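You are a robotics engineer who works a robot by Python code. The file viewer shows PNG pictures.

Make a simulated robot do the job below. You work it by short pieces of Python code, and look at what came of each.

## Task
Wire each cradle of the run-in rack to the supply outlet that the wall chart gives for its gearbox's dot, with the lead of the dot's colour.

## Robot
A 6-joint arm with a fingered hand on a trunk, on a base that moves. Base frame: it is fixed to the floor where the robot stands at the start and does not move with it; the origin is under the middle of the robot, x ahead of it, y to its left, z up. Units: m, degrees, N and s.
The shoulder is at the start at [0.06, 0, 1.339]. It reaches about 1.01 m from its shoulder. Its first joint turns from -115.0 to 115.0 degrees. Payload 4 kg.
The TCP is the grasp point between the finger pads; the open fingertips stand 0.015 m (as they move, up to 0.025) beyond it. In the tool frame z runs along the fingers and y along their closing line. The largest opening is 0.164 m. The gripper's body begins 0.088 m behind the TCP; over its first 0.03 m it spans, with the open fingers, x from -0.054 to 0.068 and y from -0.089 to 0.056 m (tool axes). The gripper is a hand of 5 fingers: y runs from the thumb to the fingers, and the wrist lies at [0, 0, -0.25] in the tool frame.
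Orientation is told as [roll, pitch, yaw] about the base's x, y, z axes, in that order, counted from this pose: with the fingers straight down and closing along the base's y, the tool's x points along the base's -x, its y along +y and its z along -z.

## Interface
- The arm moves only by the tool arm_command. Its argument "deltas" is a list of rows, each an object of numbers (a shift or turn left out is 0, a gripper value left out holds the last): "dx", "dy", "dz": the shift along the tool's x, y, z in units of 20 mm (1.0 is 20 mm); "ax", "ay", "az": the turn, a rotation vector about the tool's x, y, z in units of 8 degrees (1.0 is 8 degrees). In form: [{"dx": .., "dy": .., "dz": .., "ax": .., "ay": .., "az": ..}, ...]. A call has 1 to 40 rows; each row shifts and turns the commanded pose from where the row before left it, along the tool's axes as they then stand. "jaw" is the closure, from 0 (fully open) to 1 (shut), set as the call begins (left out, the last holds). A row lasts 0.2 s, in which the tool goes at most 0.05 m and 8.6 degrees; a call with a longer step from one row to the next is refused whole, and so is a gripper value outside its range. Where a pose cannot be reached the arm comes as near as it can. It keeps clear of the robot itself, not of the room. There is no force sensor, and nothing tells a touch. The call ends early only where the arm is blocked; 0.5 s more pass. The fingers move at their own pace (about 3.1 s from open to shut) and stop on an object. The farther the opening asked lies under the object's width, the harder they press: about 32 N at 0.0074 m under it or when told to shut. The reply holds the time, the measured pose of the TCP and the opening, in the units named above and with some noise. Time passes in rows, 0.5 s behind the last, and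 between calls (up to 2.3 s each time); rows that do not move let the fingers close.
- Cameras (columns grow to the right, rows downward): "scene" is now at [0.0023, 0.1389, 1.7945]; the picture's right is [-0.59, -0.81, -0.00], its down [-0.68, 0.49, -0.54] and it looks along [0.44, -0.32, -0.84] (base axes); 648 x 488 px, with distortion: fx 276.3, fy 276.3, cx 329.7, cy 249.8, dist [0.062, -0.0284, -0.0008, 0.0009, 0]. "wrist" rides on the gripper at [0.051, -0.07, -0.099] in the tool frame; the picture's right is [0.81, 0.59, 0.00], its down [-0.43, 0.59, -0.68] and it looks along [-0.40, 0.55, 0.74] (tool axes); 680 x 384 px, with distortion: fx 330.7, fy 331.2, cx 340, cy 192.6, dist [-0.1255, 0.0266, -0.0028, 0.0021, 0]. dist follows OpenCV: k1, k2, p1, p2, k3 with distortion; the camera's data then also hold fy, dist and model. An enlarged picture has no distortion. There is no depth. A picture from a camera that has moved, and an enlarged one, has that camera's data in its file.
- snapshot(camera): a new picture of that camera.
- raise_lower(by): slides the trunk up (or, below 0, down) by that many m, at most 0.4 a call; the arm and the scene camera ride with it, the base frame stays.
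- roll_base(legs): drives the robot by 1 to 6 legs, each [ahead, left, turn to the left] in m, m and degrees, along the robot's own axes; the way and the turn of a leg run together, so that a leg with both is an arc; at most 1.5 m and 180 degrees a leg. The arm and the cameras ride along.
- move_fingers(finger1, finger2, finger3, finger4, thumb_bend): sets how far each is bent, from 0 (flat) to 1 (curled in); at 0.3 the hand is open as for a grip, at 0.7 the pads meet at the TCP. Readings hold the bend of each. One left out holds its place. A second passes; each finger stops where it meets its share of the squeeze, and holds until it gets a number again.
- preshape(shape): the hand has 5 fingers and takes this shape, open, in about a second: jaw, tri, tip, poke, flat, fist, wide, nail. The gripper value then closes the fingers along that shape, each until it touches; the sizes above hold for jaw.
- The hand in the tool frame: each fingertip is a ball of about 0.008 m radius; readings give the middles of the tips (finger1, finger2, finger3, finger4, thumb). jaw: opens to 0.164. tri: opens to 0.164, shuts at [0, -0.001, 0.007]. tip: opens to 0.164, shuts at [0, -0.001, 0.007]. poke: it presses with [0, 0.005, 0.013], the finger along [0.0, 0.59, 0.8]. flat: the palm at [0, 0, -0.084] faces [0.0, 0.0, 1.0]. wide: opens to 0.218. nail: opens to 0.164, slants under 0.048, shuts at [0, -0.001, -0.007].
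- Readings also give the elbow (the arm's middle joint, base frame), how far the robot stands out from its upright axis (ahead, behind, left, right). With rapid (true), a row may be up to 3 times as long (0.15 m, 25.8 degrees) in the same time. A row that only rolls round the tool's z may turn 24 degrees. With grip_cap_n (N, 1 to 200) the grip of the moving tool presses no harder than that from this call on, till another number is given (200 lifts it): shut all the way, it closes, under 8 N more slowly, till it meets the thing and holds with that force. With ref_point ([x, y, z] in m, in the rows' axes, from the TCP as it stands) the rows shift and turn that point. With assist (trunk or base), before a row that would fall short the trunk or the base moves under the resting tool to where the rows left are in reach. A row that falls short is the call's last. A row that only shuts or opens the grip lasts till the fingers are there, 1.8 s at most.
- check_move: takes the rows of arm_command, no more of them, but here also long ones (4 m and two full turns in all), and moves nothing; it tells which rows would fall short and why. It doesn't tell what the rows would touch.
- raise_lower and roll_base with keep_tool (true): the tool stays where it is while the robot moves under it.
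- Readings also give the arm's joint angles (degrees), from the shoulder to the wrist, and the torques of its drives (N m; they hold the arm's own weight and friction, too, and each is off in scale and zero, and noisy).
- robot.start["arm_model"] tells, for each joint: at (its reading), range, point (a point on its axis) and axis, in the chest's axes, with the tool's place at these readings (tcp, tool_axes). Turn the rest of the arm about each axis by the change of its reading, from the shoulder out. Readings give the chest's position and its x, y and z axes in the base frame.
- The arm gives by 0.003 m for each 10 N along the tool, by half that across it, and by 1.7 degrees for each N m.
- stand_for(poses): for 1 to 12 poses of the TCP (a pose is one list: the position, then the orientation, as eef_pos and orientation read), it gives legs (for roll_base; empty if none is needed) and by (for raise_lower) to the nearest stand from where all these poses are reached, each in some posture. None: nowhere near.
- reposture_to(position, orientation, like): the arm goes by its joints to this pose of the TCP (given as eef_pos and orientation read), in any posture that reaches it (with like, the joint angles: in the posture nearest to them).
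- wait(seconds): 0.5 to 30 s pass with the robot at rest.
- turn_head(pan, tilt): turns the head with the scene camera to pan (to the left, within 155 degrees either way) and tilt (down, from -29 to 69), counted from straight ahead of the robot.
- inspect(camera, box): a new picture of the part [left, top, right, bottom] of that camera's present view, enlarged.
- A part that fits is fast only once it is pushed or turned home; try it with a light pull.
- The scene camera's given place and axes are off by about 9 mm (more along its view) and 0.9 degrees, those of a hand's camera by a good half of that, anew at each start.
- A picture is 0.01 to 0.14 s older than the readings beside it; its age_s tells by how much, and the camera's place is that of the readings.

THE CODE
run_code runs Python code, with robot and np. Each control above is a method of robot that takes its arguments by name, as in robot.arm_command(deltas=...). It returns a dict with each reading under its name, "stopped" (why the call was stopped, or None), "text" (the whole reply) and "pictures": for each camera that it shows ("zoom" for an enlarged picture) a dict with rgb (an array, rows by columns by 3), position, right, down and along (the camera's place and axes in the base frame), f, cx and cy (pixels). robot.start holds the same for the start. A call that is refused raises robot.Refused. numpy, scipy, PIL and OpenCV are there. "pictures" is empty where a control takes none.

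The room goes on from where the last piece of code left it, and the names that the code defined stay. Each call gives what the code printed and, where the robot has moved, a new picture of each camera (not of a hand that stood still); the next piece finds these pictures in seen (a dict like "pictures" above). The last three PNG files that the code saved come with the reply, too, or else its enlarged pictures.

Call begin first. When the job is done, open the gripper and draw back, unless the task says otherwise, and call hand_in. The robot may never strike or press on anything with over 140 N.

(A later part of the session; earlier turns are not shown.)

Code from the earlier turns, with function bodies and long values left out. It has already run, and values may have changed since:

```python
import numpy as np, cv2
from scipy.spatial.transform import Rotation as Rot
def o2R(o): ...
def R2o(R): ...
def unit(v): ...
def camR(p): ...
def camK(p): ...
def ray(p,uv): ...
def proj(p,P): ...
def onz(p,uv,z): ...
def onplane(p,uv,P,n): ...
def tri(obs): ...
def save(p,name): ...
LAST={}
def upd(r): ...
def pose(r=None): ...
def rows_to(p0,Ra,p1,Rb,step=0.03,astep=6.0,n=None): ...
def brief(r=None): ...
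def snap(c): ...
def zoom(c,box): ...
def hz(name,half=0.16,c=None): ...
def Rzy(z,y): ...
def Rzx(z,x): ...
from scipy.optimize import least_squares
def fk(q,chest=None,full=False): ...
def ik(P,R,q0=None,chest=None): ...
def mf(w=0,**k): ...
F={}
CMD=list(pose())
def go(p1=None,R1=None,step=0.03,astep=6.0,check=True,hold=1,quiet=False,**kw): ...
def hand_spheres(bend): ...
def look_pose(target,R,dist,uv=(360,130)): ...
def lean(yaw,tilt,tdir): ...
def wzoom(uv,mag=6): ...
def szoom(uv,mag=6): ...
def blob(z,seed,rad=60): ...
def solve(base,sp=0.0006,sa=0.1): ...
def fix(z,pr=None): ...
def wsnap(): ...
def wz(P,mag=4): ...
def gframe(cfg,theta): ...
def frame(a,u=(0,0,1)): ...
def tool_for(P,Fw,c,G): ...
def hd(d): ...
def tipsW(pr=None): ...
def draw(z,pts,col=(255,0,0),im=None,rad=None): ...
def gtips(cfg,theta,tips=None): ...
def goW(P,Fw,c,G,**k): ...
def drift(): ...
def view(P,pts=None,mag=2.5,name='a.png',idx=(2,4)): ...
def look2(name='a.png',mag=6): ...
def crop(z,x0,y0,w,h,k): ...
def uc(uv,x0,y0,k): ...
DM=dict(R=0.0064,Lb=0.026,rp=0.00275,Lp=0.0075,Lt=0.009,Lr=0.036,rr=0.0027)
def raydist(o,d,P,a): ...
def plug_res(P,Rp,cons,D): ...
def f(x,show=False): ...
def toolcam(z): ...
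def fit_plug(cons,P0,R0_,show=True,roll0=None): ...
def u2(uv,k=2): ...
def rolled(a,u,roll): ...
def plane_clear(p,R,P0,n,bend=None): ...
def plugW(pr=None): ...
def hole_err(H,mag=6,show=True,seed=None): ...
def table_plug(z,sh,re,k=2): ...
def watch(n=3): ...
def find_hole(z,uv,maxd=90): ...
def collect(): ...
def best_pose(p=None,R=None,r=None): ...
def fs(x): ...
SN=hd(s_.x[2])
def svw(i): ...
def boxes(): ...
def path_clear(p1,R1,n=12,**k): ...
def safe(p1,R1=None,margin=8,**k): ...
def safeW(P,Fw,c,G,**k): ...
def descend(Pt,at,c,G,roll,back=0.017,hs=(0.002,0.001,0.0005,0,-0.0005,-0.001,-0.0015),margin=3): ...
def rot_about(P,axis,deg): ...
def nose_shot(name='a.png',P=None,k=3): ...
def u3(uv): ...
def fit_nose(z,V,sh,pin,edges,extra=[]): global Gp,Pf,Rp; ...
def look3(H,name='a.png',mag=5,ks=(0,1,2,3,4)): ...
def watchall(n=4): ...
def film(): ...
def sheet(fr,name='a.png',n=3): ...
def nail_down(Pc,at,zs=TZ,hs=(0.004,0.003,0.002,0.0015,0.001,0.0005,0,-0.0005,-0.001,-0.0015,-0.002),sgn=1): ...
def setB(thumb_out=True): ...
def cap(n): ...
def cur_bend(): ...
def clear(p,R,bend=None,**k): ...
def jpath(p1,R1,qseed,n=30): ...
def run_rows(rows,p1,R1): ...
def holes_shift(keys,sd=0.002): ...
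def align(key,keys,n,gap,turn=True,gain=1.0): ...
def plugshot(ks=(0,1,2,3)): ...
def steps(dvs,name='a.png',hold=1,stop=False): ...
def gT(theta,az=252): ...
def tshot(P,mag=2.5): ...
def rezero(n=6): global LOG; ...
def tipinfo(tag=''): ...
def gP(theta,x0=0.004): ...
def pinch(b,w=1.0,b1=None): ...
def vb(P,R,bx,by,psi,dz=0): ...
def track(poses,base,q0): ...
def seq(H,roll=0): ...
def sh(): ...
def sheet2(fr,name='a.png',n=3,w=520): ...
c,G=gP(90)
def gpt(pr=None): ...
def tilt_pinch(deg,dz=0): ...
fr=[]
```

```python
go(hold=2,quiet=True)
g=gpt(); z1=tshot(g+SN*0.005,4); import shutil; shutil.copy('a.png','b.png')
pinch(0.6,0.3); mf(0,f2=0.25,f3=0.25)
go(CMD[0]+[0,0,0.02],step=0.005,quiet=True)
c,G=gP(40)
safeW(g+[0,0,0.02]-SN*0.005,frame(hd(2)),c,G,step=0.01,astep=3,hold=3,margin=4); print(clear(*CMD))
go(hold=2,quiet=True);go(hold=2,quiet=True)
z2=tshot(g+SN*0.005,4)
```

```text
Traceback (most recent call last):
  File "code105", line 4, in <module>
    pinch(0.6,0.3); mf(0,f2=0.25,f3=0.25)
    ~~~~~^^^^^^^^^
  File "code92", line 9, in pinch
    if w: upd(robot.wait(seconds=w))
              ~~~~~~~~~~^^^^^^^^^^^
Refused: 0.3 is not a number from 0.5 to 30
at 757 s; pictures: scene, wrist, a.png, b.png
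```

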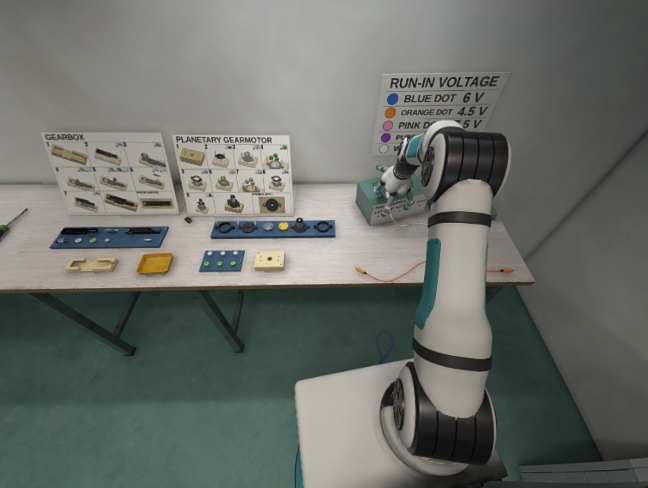

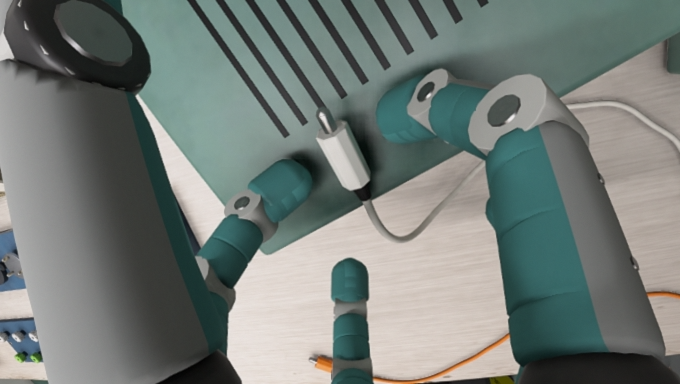

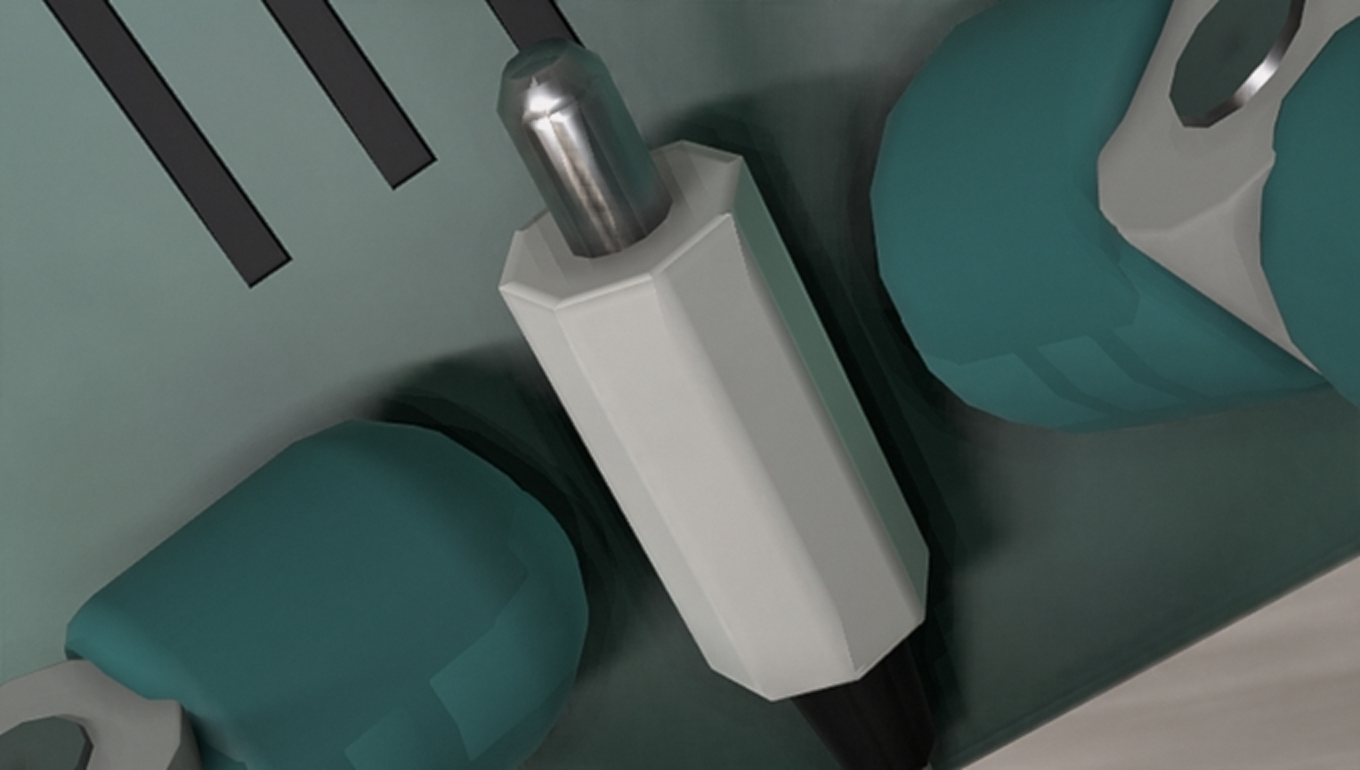

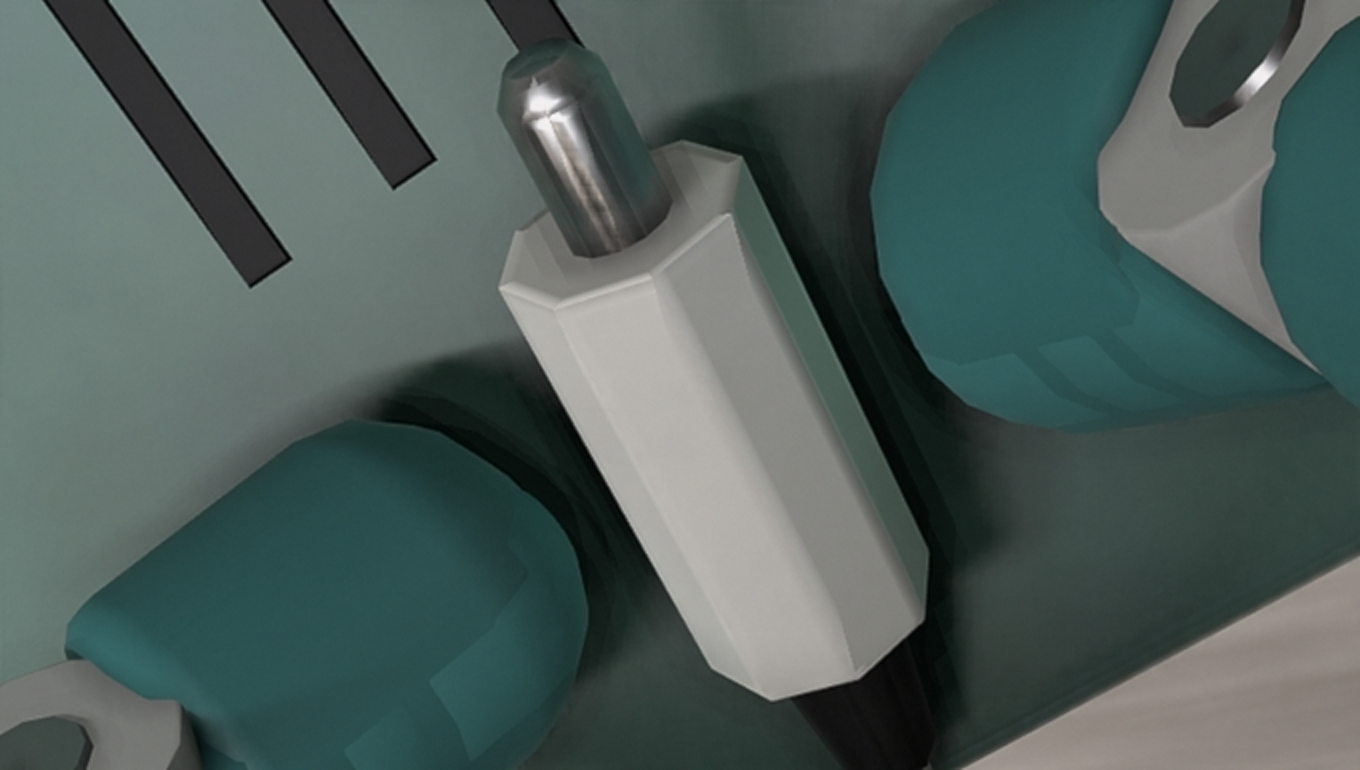

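```python
def fit_prism(z,front,rear,P0,a0,k2=2,tip=None,more=[],show=True):
    # front, rear: {k:(u,v)} in upscaled px
    obs=[(z,front,rear,k2)]+more; best=None; B=frame(a0,[0,0,1]) if abs(a0[2])<0.9 else frame(a0,[1,0,0])
    def mk(x): return P0+x[:3]*1e-3,B@Rot.from_rotvec([0,x[3],x[4]]).as_matrix()@Rot.from_rotvec([x[5],0,0]).as_matrix()
    def res(x,sg):
        P,R=mk(x); o=[]
        for zz,fr_,re_,kk in obs:
            for d,s in ((fr_,0),(re_,-DM['Lb'])):
                for k,uv in d.items():
                    f=np.radians(45*k*sg); o.append(proj(zz,P+R@np.array([s,DM['R']*np.cos(f),DM['R']*np.sin(f)]))-np.array(u2(uv,kk)))
        return np.concatenate(o)
    for sg in (1,-1):
        for r0 in np.radians([0,90,180,270]):
            s=least_squares(res,[0,0,0,0,0,r0],args=(sg,),x_scale=[1,1,1,.05,.05,.1])
            P,R=mk(s.x)
            if R[:,0]@a0>0.5 and (best is None or s.cost<best[0].cost): best=(s,sg)
    s,sg=best; P,R=mk(s.x); a=R[:,0]
    sd=np.sqrt(np.diag(np.linalg.inv(s.jac.T@s.jac)))*max(0.5,np.sqrt(2*s.cost/max(1,len(s.fun)-6)))
    if show: print('P',P.round(4),'a',a.round(3),'head',round(np.degrees(np.arctan2(a[1],a[0])),1),'elev',round(np.degrees(np.arcsin(a[2])),1),'rms',np.sqrt(np.mean(s.fun**2)).round(2),'sd',sd[:3].round(2),np.degrees(sd[3:5]).round(1),'sg',sg)
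    if sg<0: R=R@np.diag([1,1,-1.])
    return P,R
Pq,Rq=fit_prism(z1,{0:(515,232),1:(499,288),2:(555,309),3:(655,281),4:(732,213),5:(742,157),6:(684,140)},{1:(710,664),2:(774,700),3:(855,678),4:(923,621),5:(929,552)},g+SN*0.017,SN)
print('rear',Pq-Rq[:,0]*0.026,'dist from outlet plane',(Pq-Rq[:,0]*0.026-F['s15'])@SN)
mf(0,f2=0.25,f3=0.25)
go(CMD[0]+[0,0,0.02],step=0.005,quiet=True)
c,G=gP(40)
safeW(g+[0,0,0.02]-SN*0.005,frame(hd(2)),c,G,step=0.01,astep=3,hold=3,margin=4); print(clear(*CMD))
go(hold=2,quiet=True);go(hold=2,quiet=True)
z2=tshot(Pq-Rq[:,0]*0.013,4)
```

```text
P [ 0.6933 -0.1566  0.9289] a [ 0.938 -0.068  0.339] head -4.2 elev 19.8 rms 1.15 sd [0.11 0.17 0.6 ] [0.4 0.2] sg 1
rear [ 0.6689 -0.1549  0.9201] dist from outlet plane 0.014905504836074114
{'f2': 0.25, 'f3': 0.25} -> [0.6, 0.34, 0.35, 0.6, 0.25] [[0.0265, -0.0084, 0.0055], [0.0485, 0.0663, 0.0064], [-0.047, 0.064, 0.006], [-0.0268, -0.009, 0.0074], [-0.0001, -0.1154, -0.0075]] 0.095
t 762.3 err mm [ 0.2 -1.4  0. ] deg [-0.1 -0.   0. ] q [21.7, 38.2, 0.0, 102.1, 112.9, 19.5, 50.0] chest [-0.0842, 0.0341, 1.1389]
[(19.4, 'supply', 'f3.3.00'), (75.4, 'table', 'f2.3.00'), (131.9, 'rack', 'f2.3.00'), (139.6, 'tray', 'f3.3.00')]
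at 764 s; pictures: scene, wrist, a.png
```

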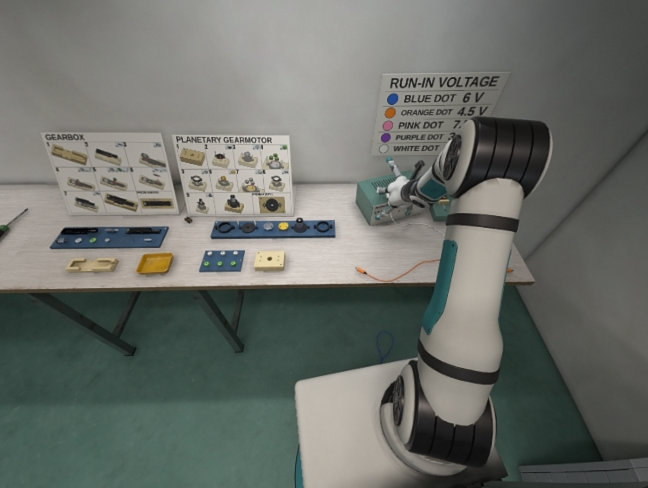

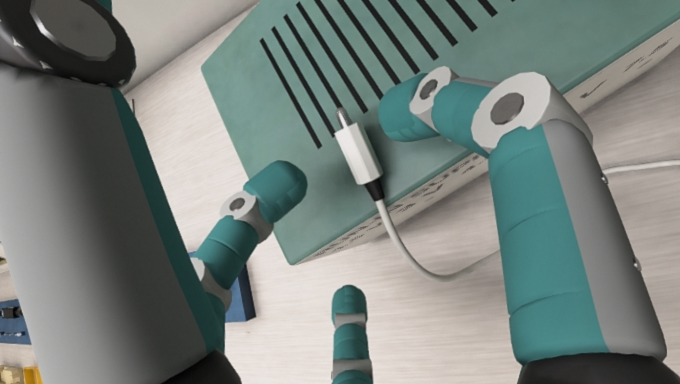

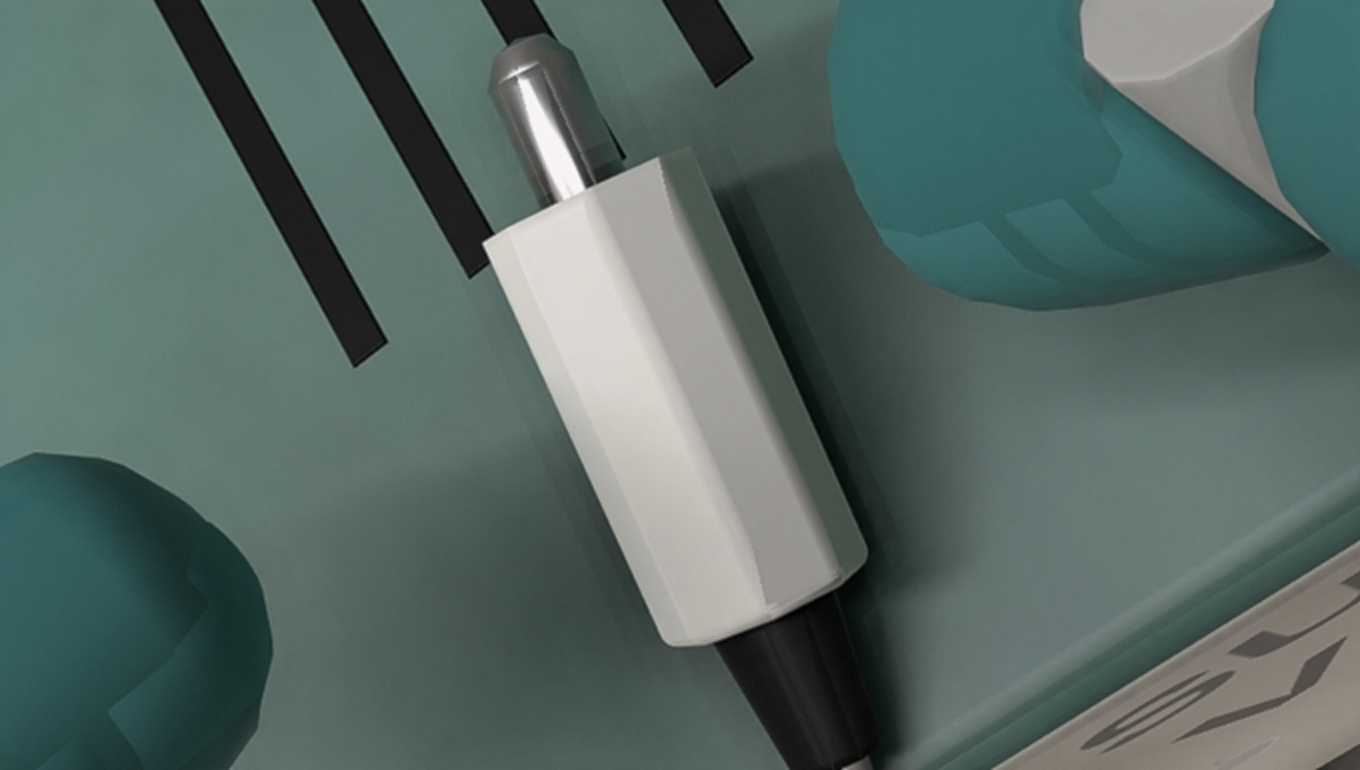

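```python
Pq,Rq=fit_prism(z1,{0:(515,232),1:(499,288),2:(555,309),3:(655,281),4:(732,213),5:(742,157),6:(684,140)},{1:(710,664),2:(774,700),3:(855,678),4:(923,621),5:(929,552)},g+SN*0.017,SN,
  more=[(z2,{1:(484,243),3:(590,191),4:(660,157),5:(690,148)},{1:(665,641),3:(768,606),4:(842,573),5:(868,550)},2)])
Pq2,Rq2=fit_prism(z2,{1:(484,243),3:(590,191),4:(660,157),5:(690,148)},{1:(665,641),3:(768,606),4:(842,573),5:(868,550)},Pq,Rq[:,0])
mf(1,f2=0.12,f3=0.12)
c,G=gP(47); aq=Rq[:,0]; Fq=frame(aq); grip=Pq-aq*0.017
print(grip, clear(*tool_for(grip,Fq,c,G)))
print(ik(*tool_for(grip,Fq,c,G)))
```

```text
P [ 0.6931 -0.1563  0.9278] a [ 0.942 -0.068  0.329] head -4.1 elev 19.2 rms 1.67 sd [0.05 0.08 0.2 ] [0.4 0.2] sg 1
P [ 0.6941 -0.1552  0.9247] a [ 0.949 -0.064  0.31 ] head -3.9 elev 18.1 rms 0.98 sd [0.18 0.21 0.59] [1.  0.4] sg 1
{'f2': 0.12, 'f3': 0.12} -> [0.6, 0.12, 0.12, 0.6, 0.3] [[0.0271, -0.0091, 0.0059], [0.0648, 0.09, -0.0056], [-0.0657, 0.0895, -0.0051], [-0.0268, -0.009, 0.0074], [-0.0007, -0.1124, -0.0062]] 0.0921
[ 0.6771 -0.1551  0.9222] [(3.2, 'supply', 'f1.3.00'), (38.3, 'table', 'f2.3.00'), (115.5, 'tray', 'f3.3.00'), (124.4, 'rack', 'f2.3.00')]
(array([ 20.2,  43. ,   0. , 107.2, 154.2,  34.3,  14.2]), 0.0)
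at 766 s; pictures: scene, wrist
```

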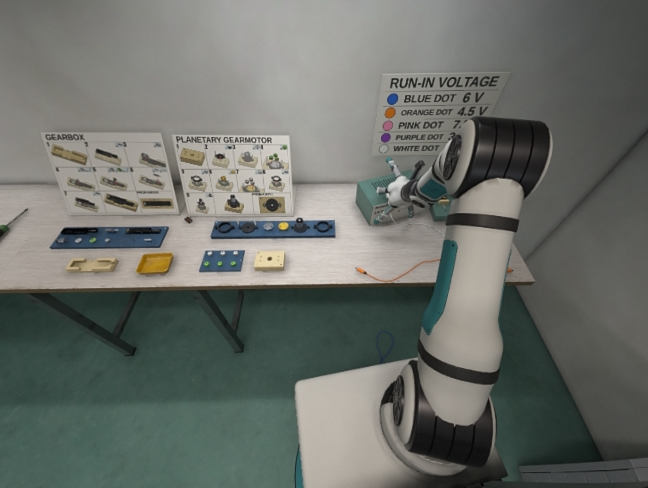

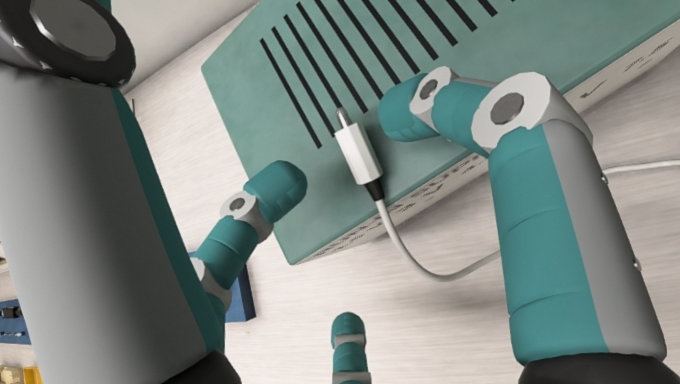

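```python
mf(1,th=0.42,f1=0.635,f4=0.635)
safeW(grip+[0,0,0.012],Fq,c,G,step=0.004,astep=2,hold=3,margin=3)
go(hold=2,quiet=True);go(hold=2,quiet=True)
off=best_pose()[0]-CMD[0]; print(off*1000)
for h in (0.005,0.002,0.001,0.0):
    goW(grip+[0,0,h]-off,Fq,c,G,step=0.002,hold=2,quiet=True,check=False); tipinfo(h)
print(clear(*CMD))
z=wz(grip+aq*0.003,3); im=draw(z,[gpt(best_pose()),grip]); save(cv2.resize(im,None,fx=2,fy=2,interpolation=cv2.INTER_CUBIC),'a.png')
```

```text
{'th': 0.42, 'f1': 0.635, 'f4': 0.635} -> [0.63, 0.12, 0.12, 0.63, 0.41] [[0.0202, -0.007, 0.0061], [0.0648, 0.09, -0.0056], [-0.0657, 0.0895, -0.0051], [-0.0213, -0.0067, 0.0068], [0.0003, -0.0759, 0.0072]] 0.0578
t 770.2 err mm [ 0.5 -1.   0.1] deg [0.1  0.03 0.12] q [20.3, 41.6, 0.0, 107.5, 153.3, 33.3, 15.2] chest [-0.0842, 0.0341, 1.1389]
[ 0.5528 -0.9489  0.0746]
0.005 bend [0.63, 0.63] gap 41.5 tips(a,l,u) [[1.7, -20.2, 2.6], [2.0, 21.3, 1.8]] err [ 1.  -2.8 -1.5] tq -22.49 -10.76
0.002 bend [0.63, 0.63] gap 41.5 tips(a,l,u) [[1.7, -20.2, 2.6], [2.0, 21.3, 1.8]] err [ 1.3 -2.2 -2.2] tq -23.19 -10.68
0.001 bend [0.63, 0.63] gap 41.5 tips(a,l,u) [[1.7, -20.2, 2.6], [2.0, 21.3, 1.8]] err [ 1.2 -1.9 -1.2] tq -22.66 -10.18
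0.0 bend [0.63, 0.63] gap 41.5 tips(a,l,u) [[1.7, -20.2, 2.6], [2.0, 21.3, 1.8]] err [ 0.3 -0.2  0.3] tq -23.37 -10.03
[(1.5, 'supply', 'f1.3.00'), (38.2, 'table', 'f2.3.00'), (114.6, 'tray', 'f3.3.00'), (125.3, 'rack', 'f2.3.00')]
at 776 s; pictures: scene, wrist, a.png
```

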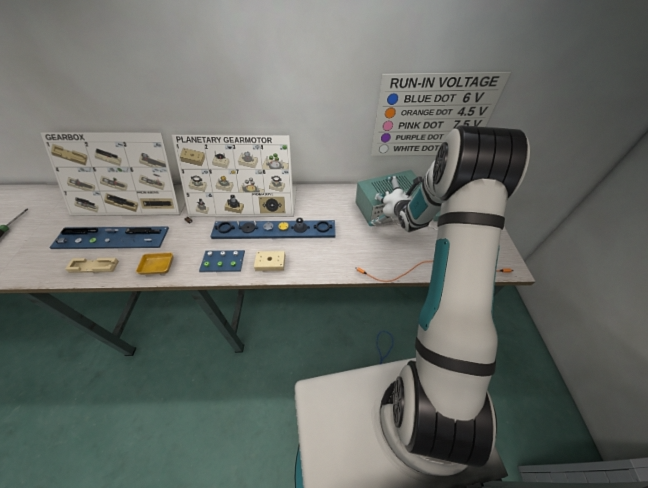

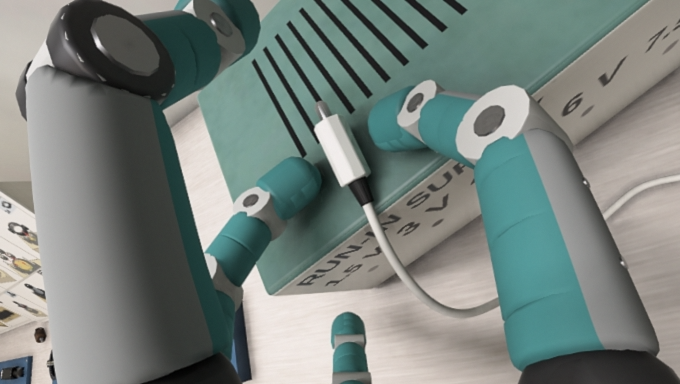

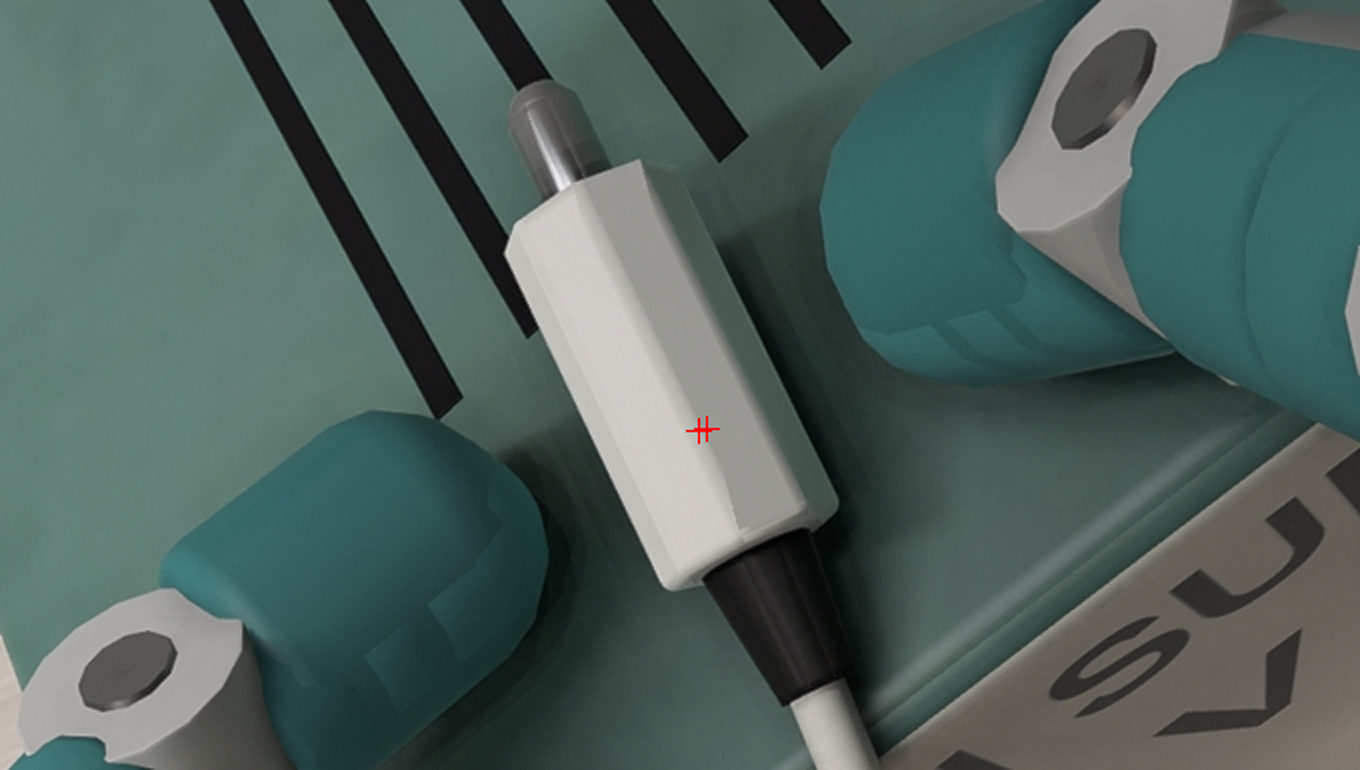

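```python
fr=[]
cap(10)
for b in (0.66,0.675,0.69):
    pinch(b,0.5); tipinfo(b); fr.append(sh())
for dz in (0.003,0.006,0.012):
    go(CMD[0]+[0,0,dz],step=0.003,quiet=True); tipinfo(dz); fr.append(sh())
sheet2(fr)
```

```text
0.66 bend [0.66, 0.66] gap 31.7 tips(a,l,u) [[0.0, -16.3, 1.1], [0.9, 15.4, 0.7]] err [ 0.3 -0.2  0.3] tq -23.0 -10.02
0.675 bend [0.67, 0.67] gap 25.8 tips(a,l,u) [[-0.1, -13.2, 0.1], [0.5, 12.6, -0.1]] err [ 0.3 -0.2  0.6] tq -21.72 -9.07
0.69 bend [0.66, 0.67] gap 25.2 tips(a,l,u) [[0.6, -13.1, -0.5], [1.0, 12.1, -1.2]] err [ 0.9 -0.5 -1.5] tq -21.26 -8.48
0.003 bend [0.66, 0.67] gap 24.9 tips(a,l,u) [[0.6, -13.1, -0.5], [-0.3, 11.8, -1.3]] err [ 1.7 -0.5 -1.2] tq -23.41 -10.27
0.006 bend [0.66, 0.67] gap 24.9 tips(a,l,u) [[0.6, -13.1, -0.5], [-0.3, 11.8, -1.3]] err [ 1.4 -1.7 -1.1] tq -23.33 -9.57
0.012 bend [0.66, 0.67] gap 24.9 tips(a,l,u) [[0.6, -13.1, -0.5], [-0.3, 11.8, -1.3]] err [ 0.1 -1.8 -1.6] tq -22.46 -10.68
at 783 s; pictures: scene, wrist, a.png
```

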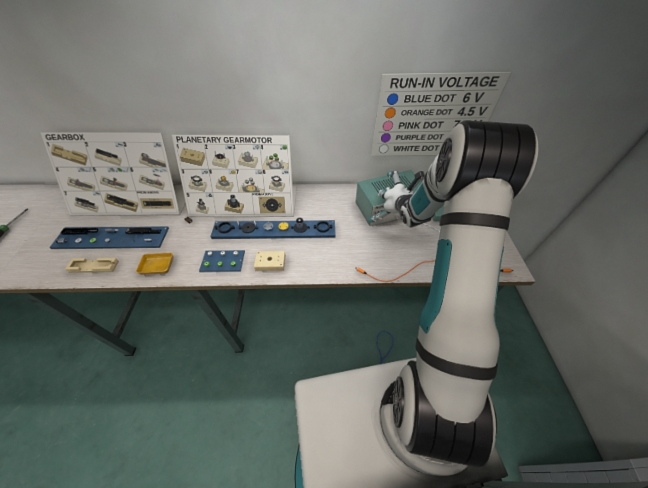

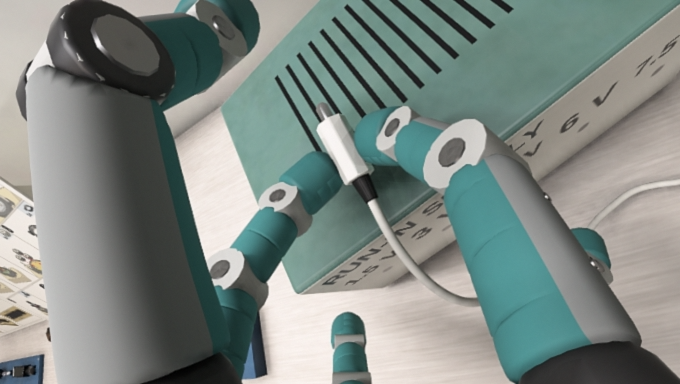

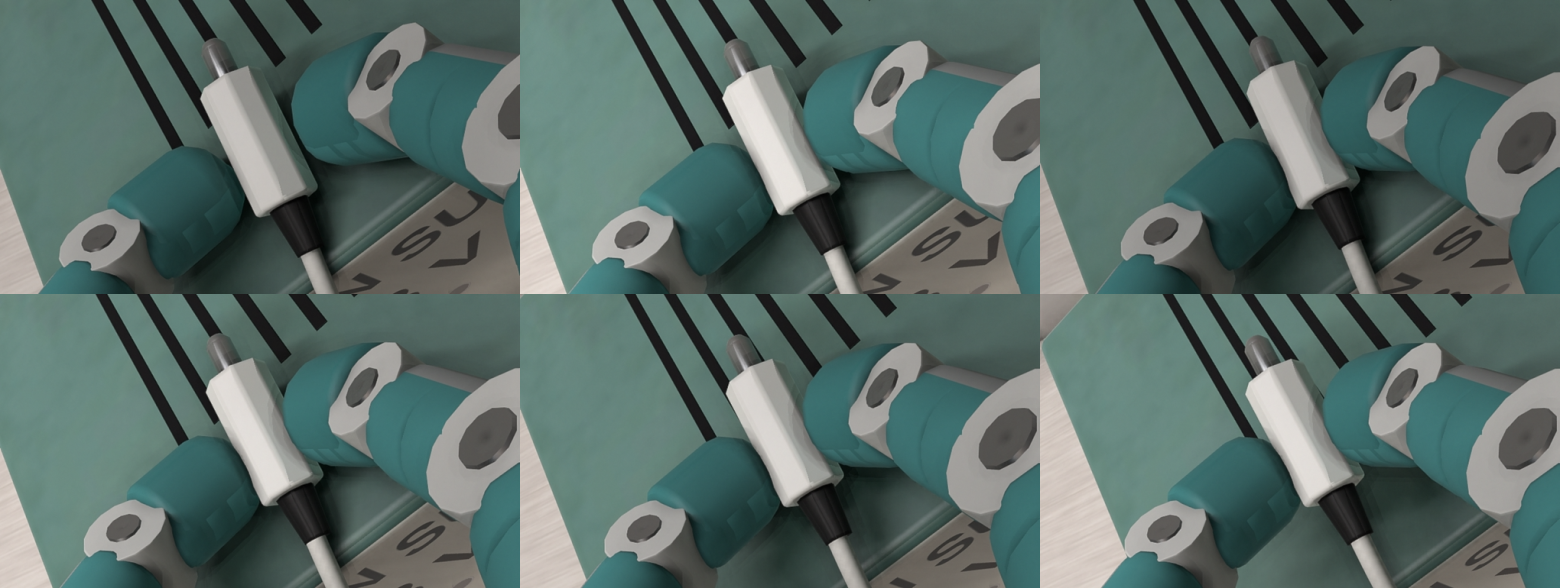

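```python
def tips5(tag=''):
    T=np.array(LAST['fingertips']); L=(T-c)@G*1000
    print(tag,LAST['bend'],L.round(1).tolist(),'err',((pose()[0]-CMD[0])*1000).round(1),'tq',LAST['joint torques'][1],LAST['joint torques'][3])
fr=[]
g=gpt()
safeW(g-SN*0.075,frame(unit(SN+[0,0,0.2])),c,G,step=0.008,astep=2,margin=4,quiet=True); tips5(); fr.append(sh())
mf(1.5,f2=0.55,f3=0.55,th=0.55); fr.append(sh())
g=gpt(); safeW(np.r_[g[:2],0.875],frame(SN),c,G,step=0.008,astep=2,margin=8); tips5(); fr.append(sh())
for b in (0.62,0.65,0.67):
    upd(robot.move_fingers(finger2=b,finger3=b)); upd(robot.wait(seconds=0.5)); tips5(b); fr.append(sh())
sheet2(fr)
```

```text
[0.66, 0.12, 0.12, 0.67, 0.43] [[0.6, -13.1, -0.5], [-77.2, -64.8, -55.0], [-76.5, 65.7, -55.1], [-0.3, 11.8, -1.3], [44.3, -0.1, 42.4]] err [ 2.6 -1.6 -0. ] tq -19.74 -10.4
{'f2': 0.55, 'f3': 0.55, 'th': 0.55} -> [0.68, 0.29, 0.28, 0.66, 0.55] [[0.0109, -0.004, 0.0087], [0.0541, 0.0747, 0.0052], [-0.0544, 0.075, 0.0053], [-0.0144, -0.0025, 0.0091], [-0.0006, -0.0383, 0.0061]] 0.0216
t 790.7 err mm [ 1.5 -0.1  0.1] deg [-0.23  0.17 -0.11] q [26.6, 40.3, 0.0, 107.6, 101.8, 23.5, 49.7] chest [-0.0844, 0.0339, 1.1389]
 [0.68, 0.29, 0.28, 0.66, 0.55] [[1.3, -10.9, -1.4], [-58.6, -54.1, -52.5], [-58.8, 54.4, -52.8], [0.5, 14.4, -2.7], [24.6, 0.6, 23.9]] err [ 1.5 -0.1  0.1] tq -21.41 -10.14
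0.62 [0.68, 0.39, 0.38, 0.66, 0.55] [[0.3, -10.2, -0.4], [-42.9, -42.6, -44.2], [-44.5, 44.6, -45.1], [-0.6, 14.9, -4.3], [24.6, 0.6, 23.9]] err [ 1.7 -0.  -0.2] tq -21.85 -9.97
0.65 [0.69, 0.47, 0.46, 0.66, 0.55] [[0.6, -9.6, 0.1], [-33.5, -32.3, -35.6], [-34.2, 33.2, -36.2], [-3.0, 15.5, -3.9], [24.6, 0.6, 23.9]] err [ 1.7 -0.  -0.2] tq -22.61 -10.01
0.67 [0.69, 0.5, 0.5, 0.66, 0.55] [[1.4, -8.8, 1.0], [-26.4, -27.5, -31.5], [-27.0, 26.5, -33.0], [-4.7, 16.4, -5.1], [24.3, 0.8, 23.3]] err [ 1.7 -0.  -0.2] tq -21.27 -9.98
at 796 s; pictures: scene, wrist, a.png
```

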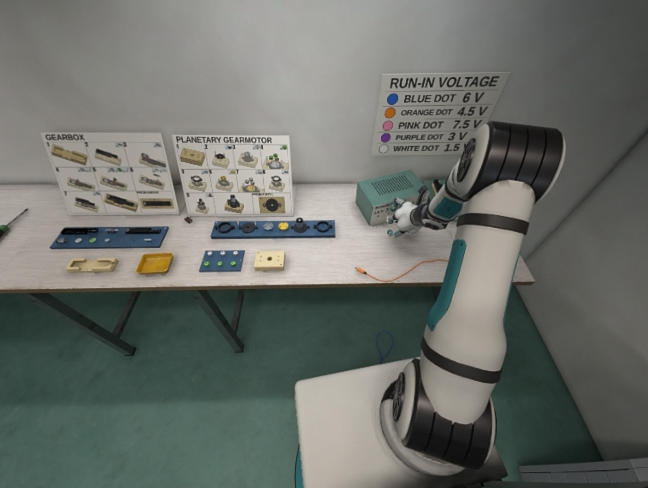

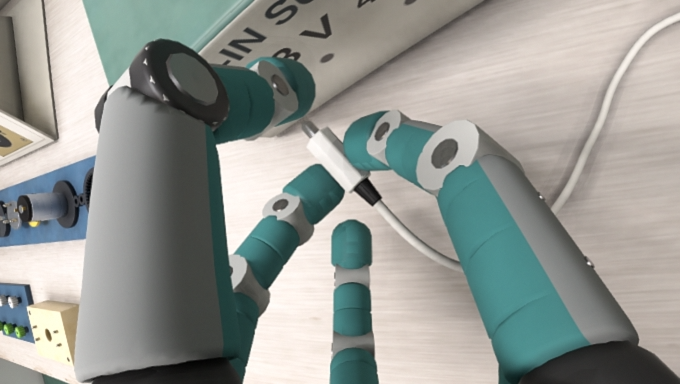

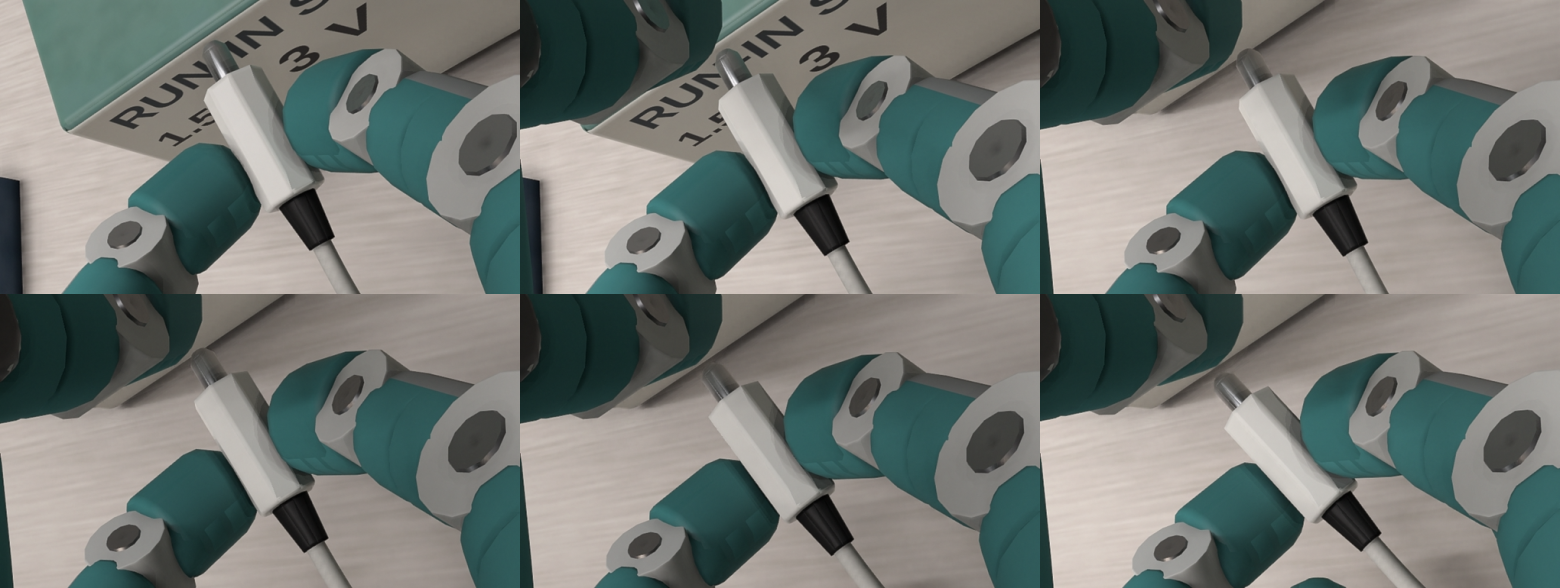

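```python
fr=[]
cap(18); tips5('cap'); fr.append(sh())
for b in (0.60,0.64):
    upd(robot.move_fingers(finger2=b,finger3=b)); upd(robot.wait(seconds=0.5)); tips5(b); fr.append(sh())
sheet2(fr)
```

```text
cap [0.68, 0.55, 0.54, 0.68, 0.55] [[-4.2, -13.6, -4.0], [-21.6, -21.0, -25.6], [-22.9, 21.8, -26.9], [-5.8, 14.3, -5.0], [25.3, 0.3, 25.1]] err [ 1.7 -0.  -0.2] tq -21.67 -9.29
0.6 [0.7, 0.59, 0.6, 0.67, 0.55] [[-1.5, -9.5, -0.3], [-20.1, -17.4, -19.6], [-20.2, 16.5, -18.5], [-6.2, 14.2, -6.4], [25.3, 0.3, 25.1]] err [ 1.7 -0.  -0.2] tq -22.12 -10.46
0.64 [0.68, 0.64, 0.63, 0.68, 0.55] [[-0.9, -9.8, -0.6], [-14.9, -12.2, -12.6], [-15.9, 12.9, -15.0], [-7.3, 14.3, -5.1], [25.3, 0.3, 25.1]] err [ 1.7 -0.  -0.2] tq -22.11 -9.77
at 800 s; pictures: scene, wrist, a.png
```

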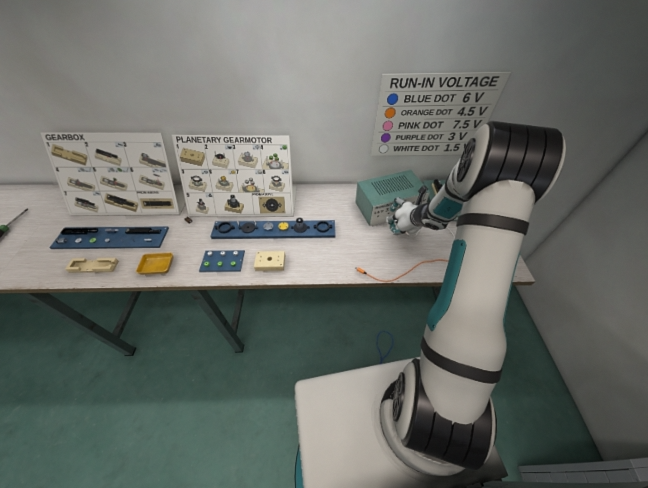

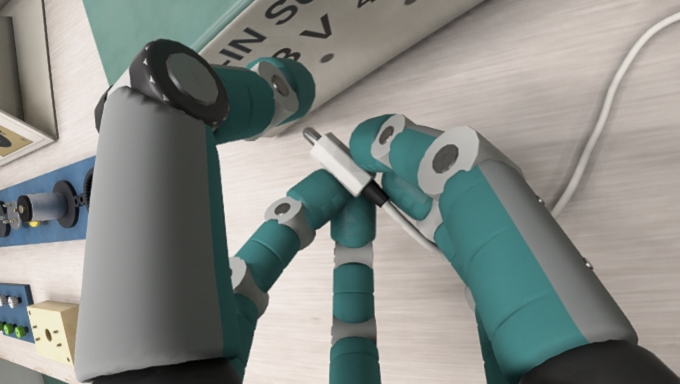

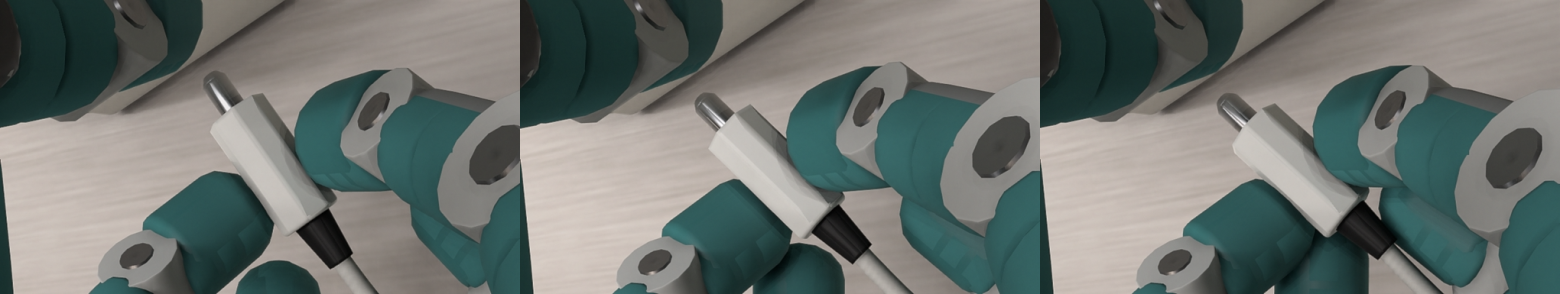

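```python
fr=[]
for k in (dict(finger2=0.665,finger3=0.665),dict(thumb_bend=0.61),dict(thumb_bend=0.64)):
    upd(robot.move_fingers(**k)); upd(robot.wait(seconds=0.5)); tips5(k); fr.append(sh())
sheet2(fr)
```

```text
{'finger2': 0.665, 'finger3': 0.665} [0.69, 0.66, 0.64, 0.68, 0.55] [[0.9, -9.9, 0.0], [-12.3, -10.0, -10.5], [-13.6, 9.3, -14.7], [-6.2, 14.6, -4.5], [24.2, -0.2, 23.8]] err [ 1.7 -0.  -0.2] tq -22.33 -10.19
{'thumb_bend': 0.61} [0.68, 0.65, 0.64, 0.68, 0.61] [[-2.3, -11.2, -4.4], [-13.5, -10.4, -13.0], [-15.0, 10.9, -14.8], [-6.2, 14.6, -4.5], [16.6, 0.4, 14.5]] err [ 1.7 -0.  -0.2] tq -21.83 -10.43
{'thumb_bend': 0.64} [0.69, 0.65, 0.64, 0.67, 0.64] [[-0.8, -9.8, 0.2], [-12.3, -10.9, -12.9], [-13.9, 10.6, -15.2], [-5.9, 15.1, -4.7], [11.6, 0.4, 11.4]] err [ 1.7 -0.  -0.2] tq -22.75 -10.02
at 806 s; pictures: scene, wrist, a.png
```

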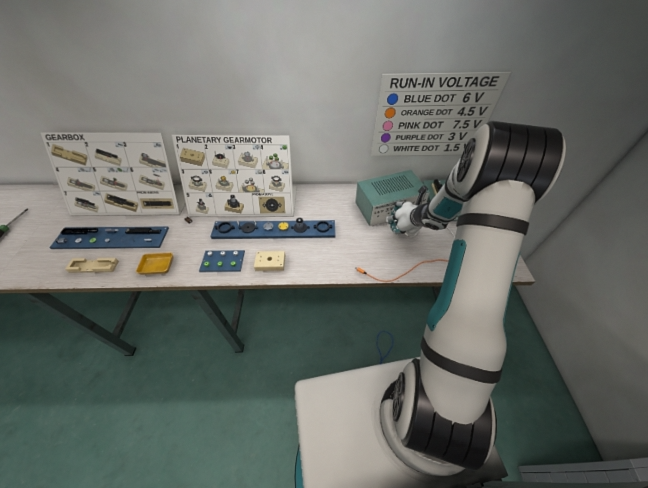

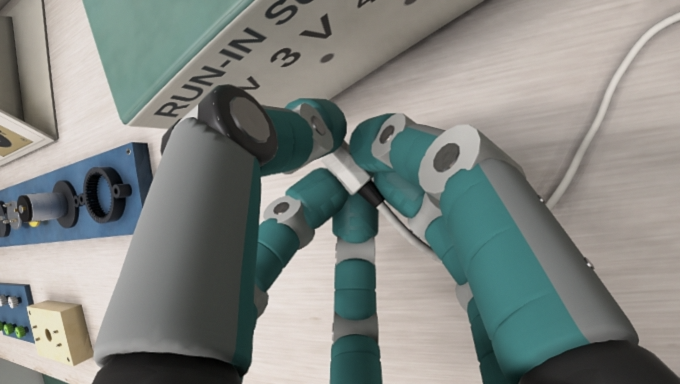

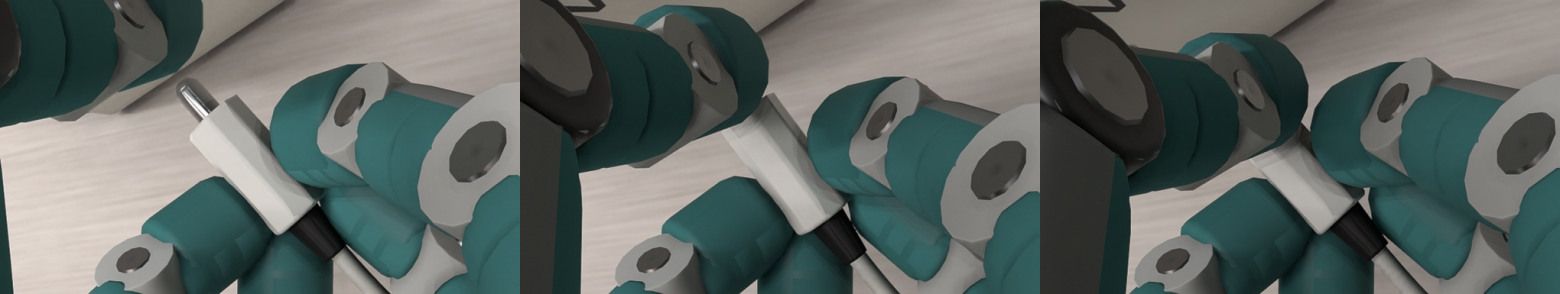

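```python
fr=[]
for k in (dict(finger2=0.68,finger3=0.68,thumb_bend=0.66),dict(finger2=0.70,finger3=0.70,thumb_bend=0.68),dict(finger1=0.665,finger4=0.665)):
    upd(robot.move_fingers(**k)); upd(robot.wait(seconds=0.5)); tips5(k); fr.append(sh())
sheet2(fr)
```

```text
{'finger2': 0.68, 'finger3': 0.68, 'thumb_bend': 0.66} [0.68, 0.68, 0.66, 0.67, 0.66] [[0.6, -11.6, 0.5], [-9.8, -7.2, -9.7], [-11.4, 8.3, -12.8], [-4.8, 15.4, -4.9], [8.5, 0.0, 9.0]] err [ 1.7 -0.  -0.2] tq -21.92 -10.13
{'finger2': 0.7, 'finger3': 0.7, 'thumb_bend': 0.68} [0.68, 0.68, 0.66, 0.67, 0.68] [[-0.6, -10.9, -0.3], [-8.6, -6.4, -9.0], [-10.6, 6.7, -12.4], [-5.8, 14.5, -6.1], [6.5, -0.1, 5.8]] err [ 1.7 -0.  -0.2] tq -22.51 -10.03
{'finger1': 0.665, 'finger4': 0.665} [0.66, 0.68, 0.68, 0.67, 0.69] [[0.7, -16.0, 0.7], [-8.1, -6.6, -9.3], [-9.9, 3.9, -10.3], [-2.4, 14.6, 0.1], [7.3, -0.2, 4.9]] err [ 1.7 -0.  -0.2] tq -22.19 -10.07
at 812 s; pictures: scene, wrist, a.png
```

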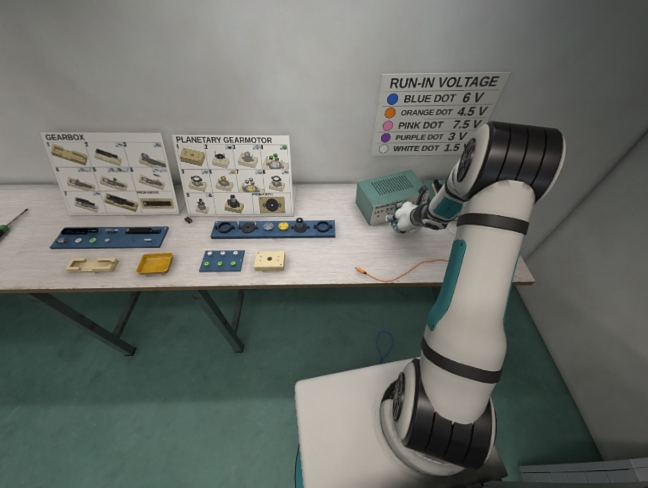

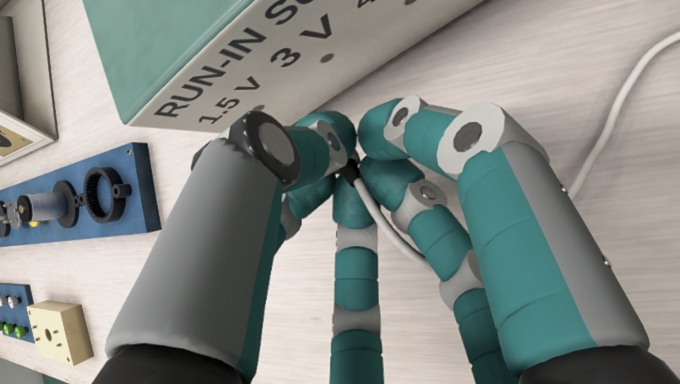

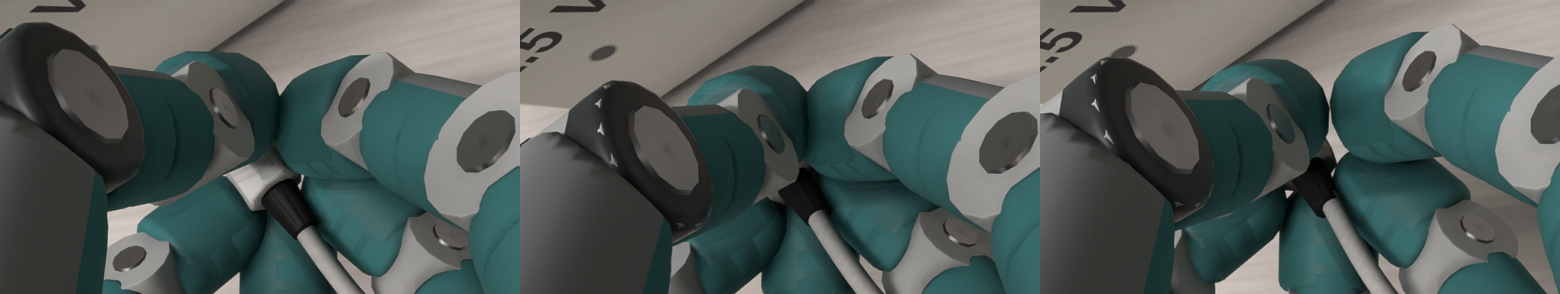

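```python
fr=[]
for k in (dict(finger1=0.63),dict(finger1=0.55),dict(finger4=0.62)):
    upd(robot.move_fingers(**k)); upd(robot.wait(seconds=0.5)); tips5(k); fr.append(sh())
sheet2(fr,'b.png')
S=snap('scene'); s=szoom(proj(S,gpt()),6); save(cv2.resize(s['rgb'],None,fx=2,fy=2,interpolation=cv2.INTER_CUBIC),'a.png')
```

```text
{'finger1': 0.63} [0.63, 0.7, 0.7, 0.66, 0.67] [[2.8, -21.1, 1.7], [-6.6, -6.4, -7.6], [-8.6, 4.1, -7.6], [1.2, 15.7, 0.5], [3.5, 0.2, 5.5]] err [ 1.7 -0.  -0.2] tq -21.81 -10.27
{'finger1': 0.55} [0.58, 0.7, 0.69, 0.66, 0.68] [[4.3, -32.0, 5.5], [-7.7, -6.4, -6.9], [-7.8, 6.6, -7.4], [0.8, 14.3, 2.1], [6.4, 0.0, 6.1]] err [ 1.7 -0.  -0.2] tq -22.15 -10.83
{'finger4': 0.62} [0.55, 0.7, 0.69, 0.62, 0.68] [[6.1, -37.6, 5.4], [-6.8, -5.2, -6.2], [-7.6, 6.2, -7.4], [2.3, 23.7, 2.3], [6.3, 0.2, 5.2]] err [ 1.7 -0.  -0.2] tq -21.84 -10.08
at 818 s; pictures: scene, wrist, b.png, a.png
```

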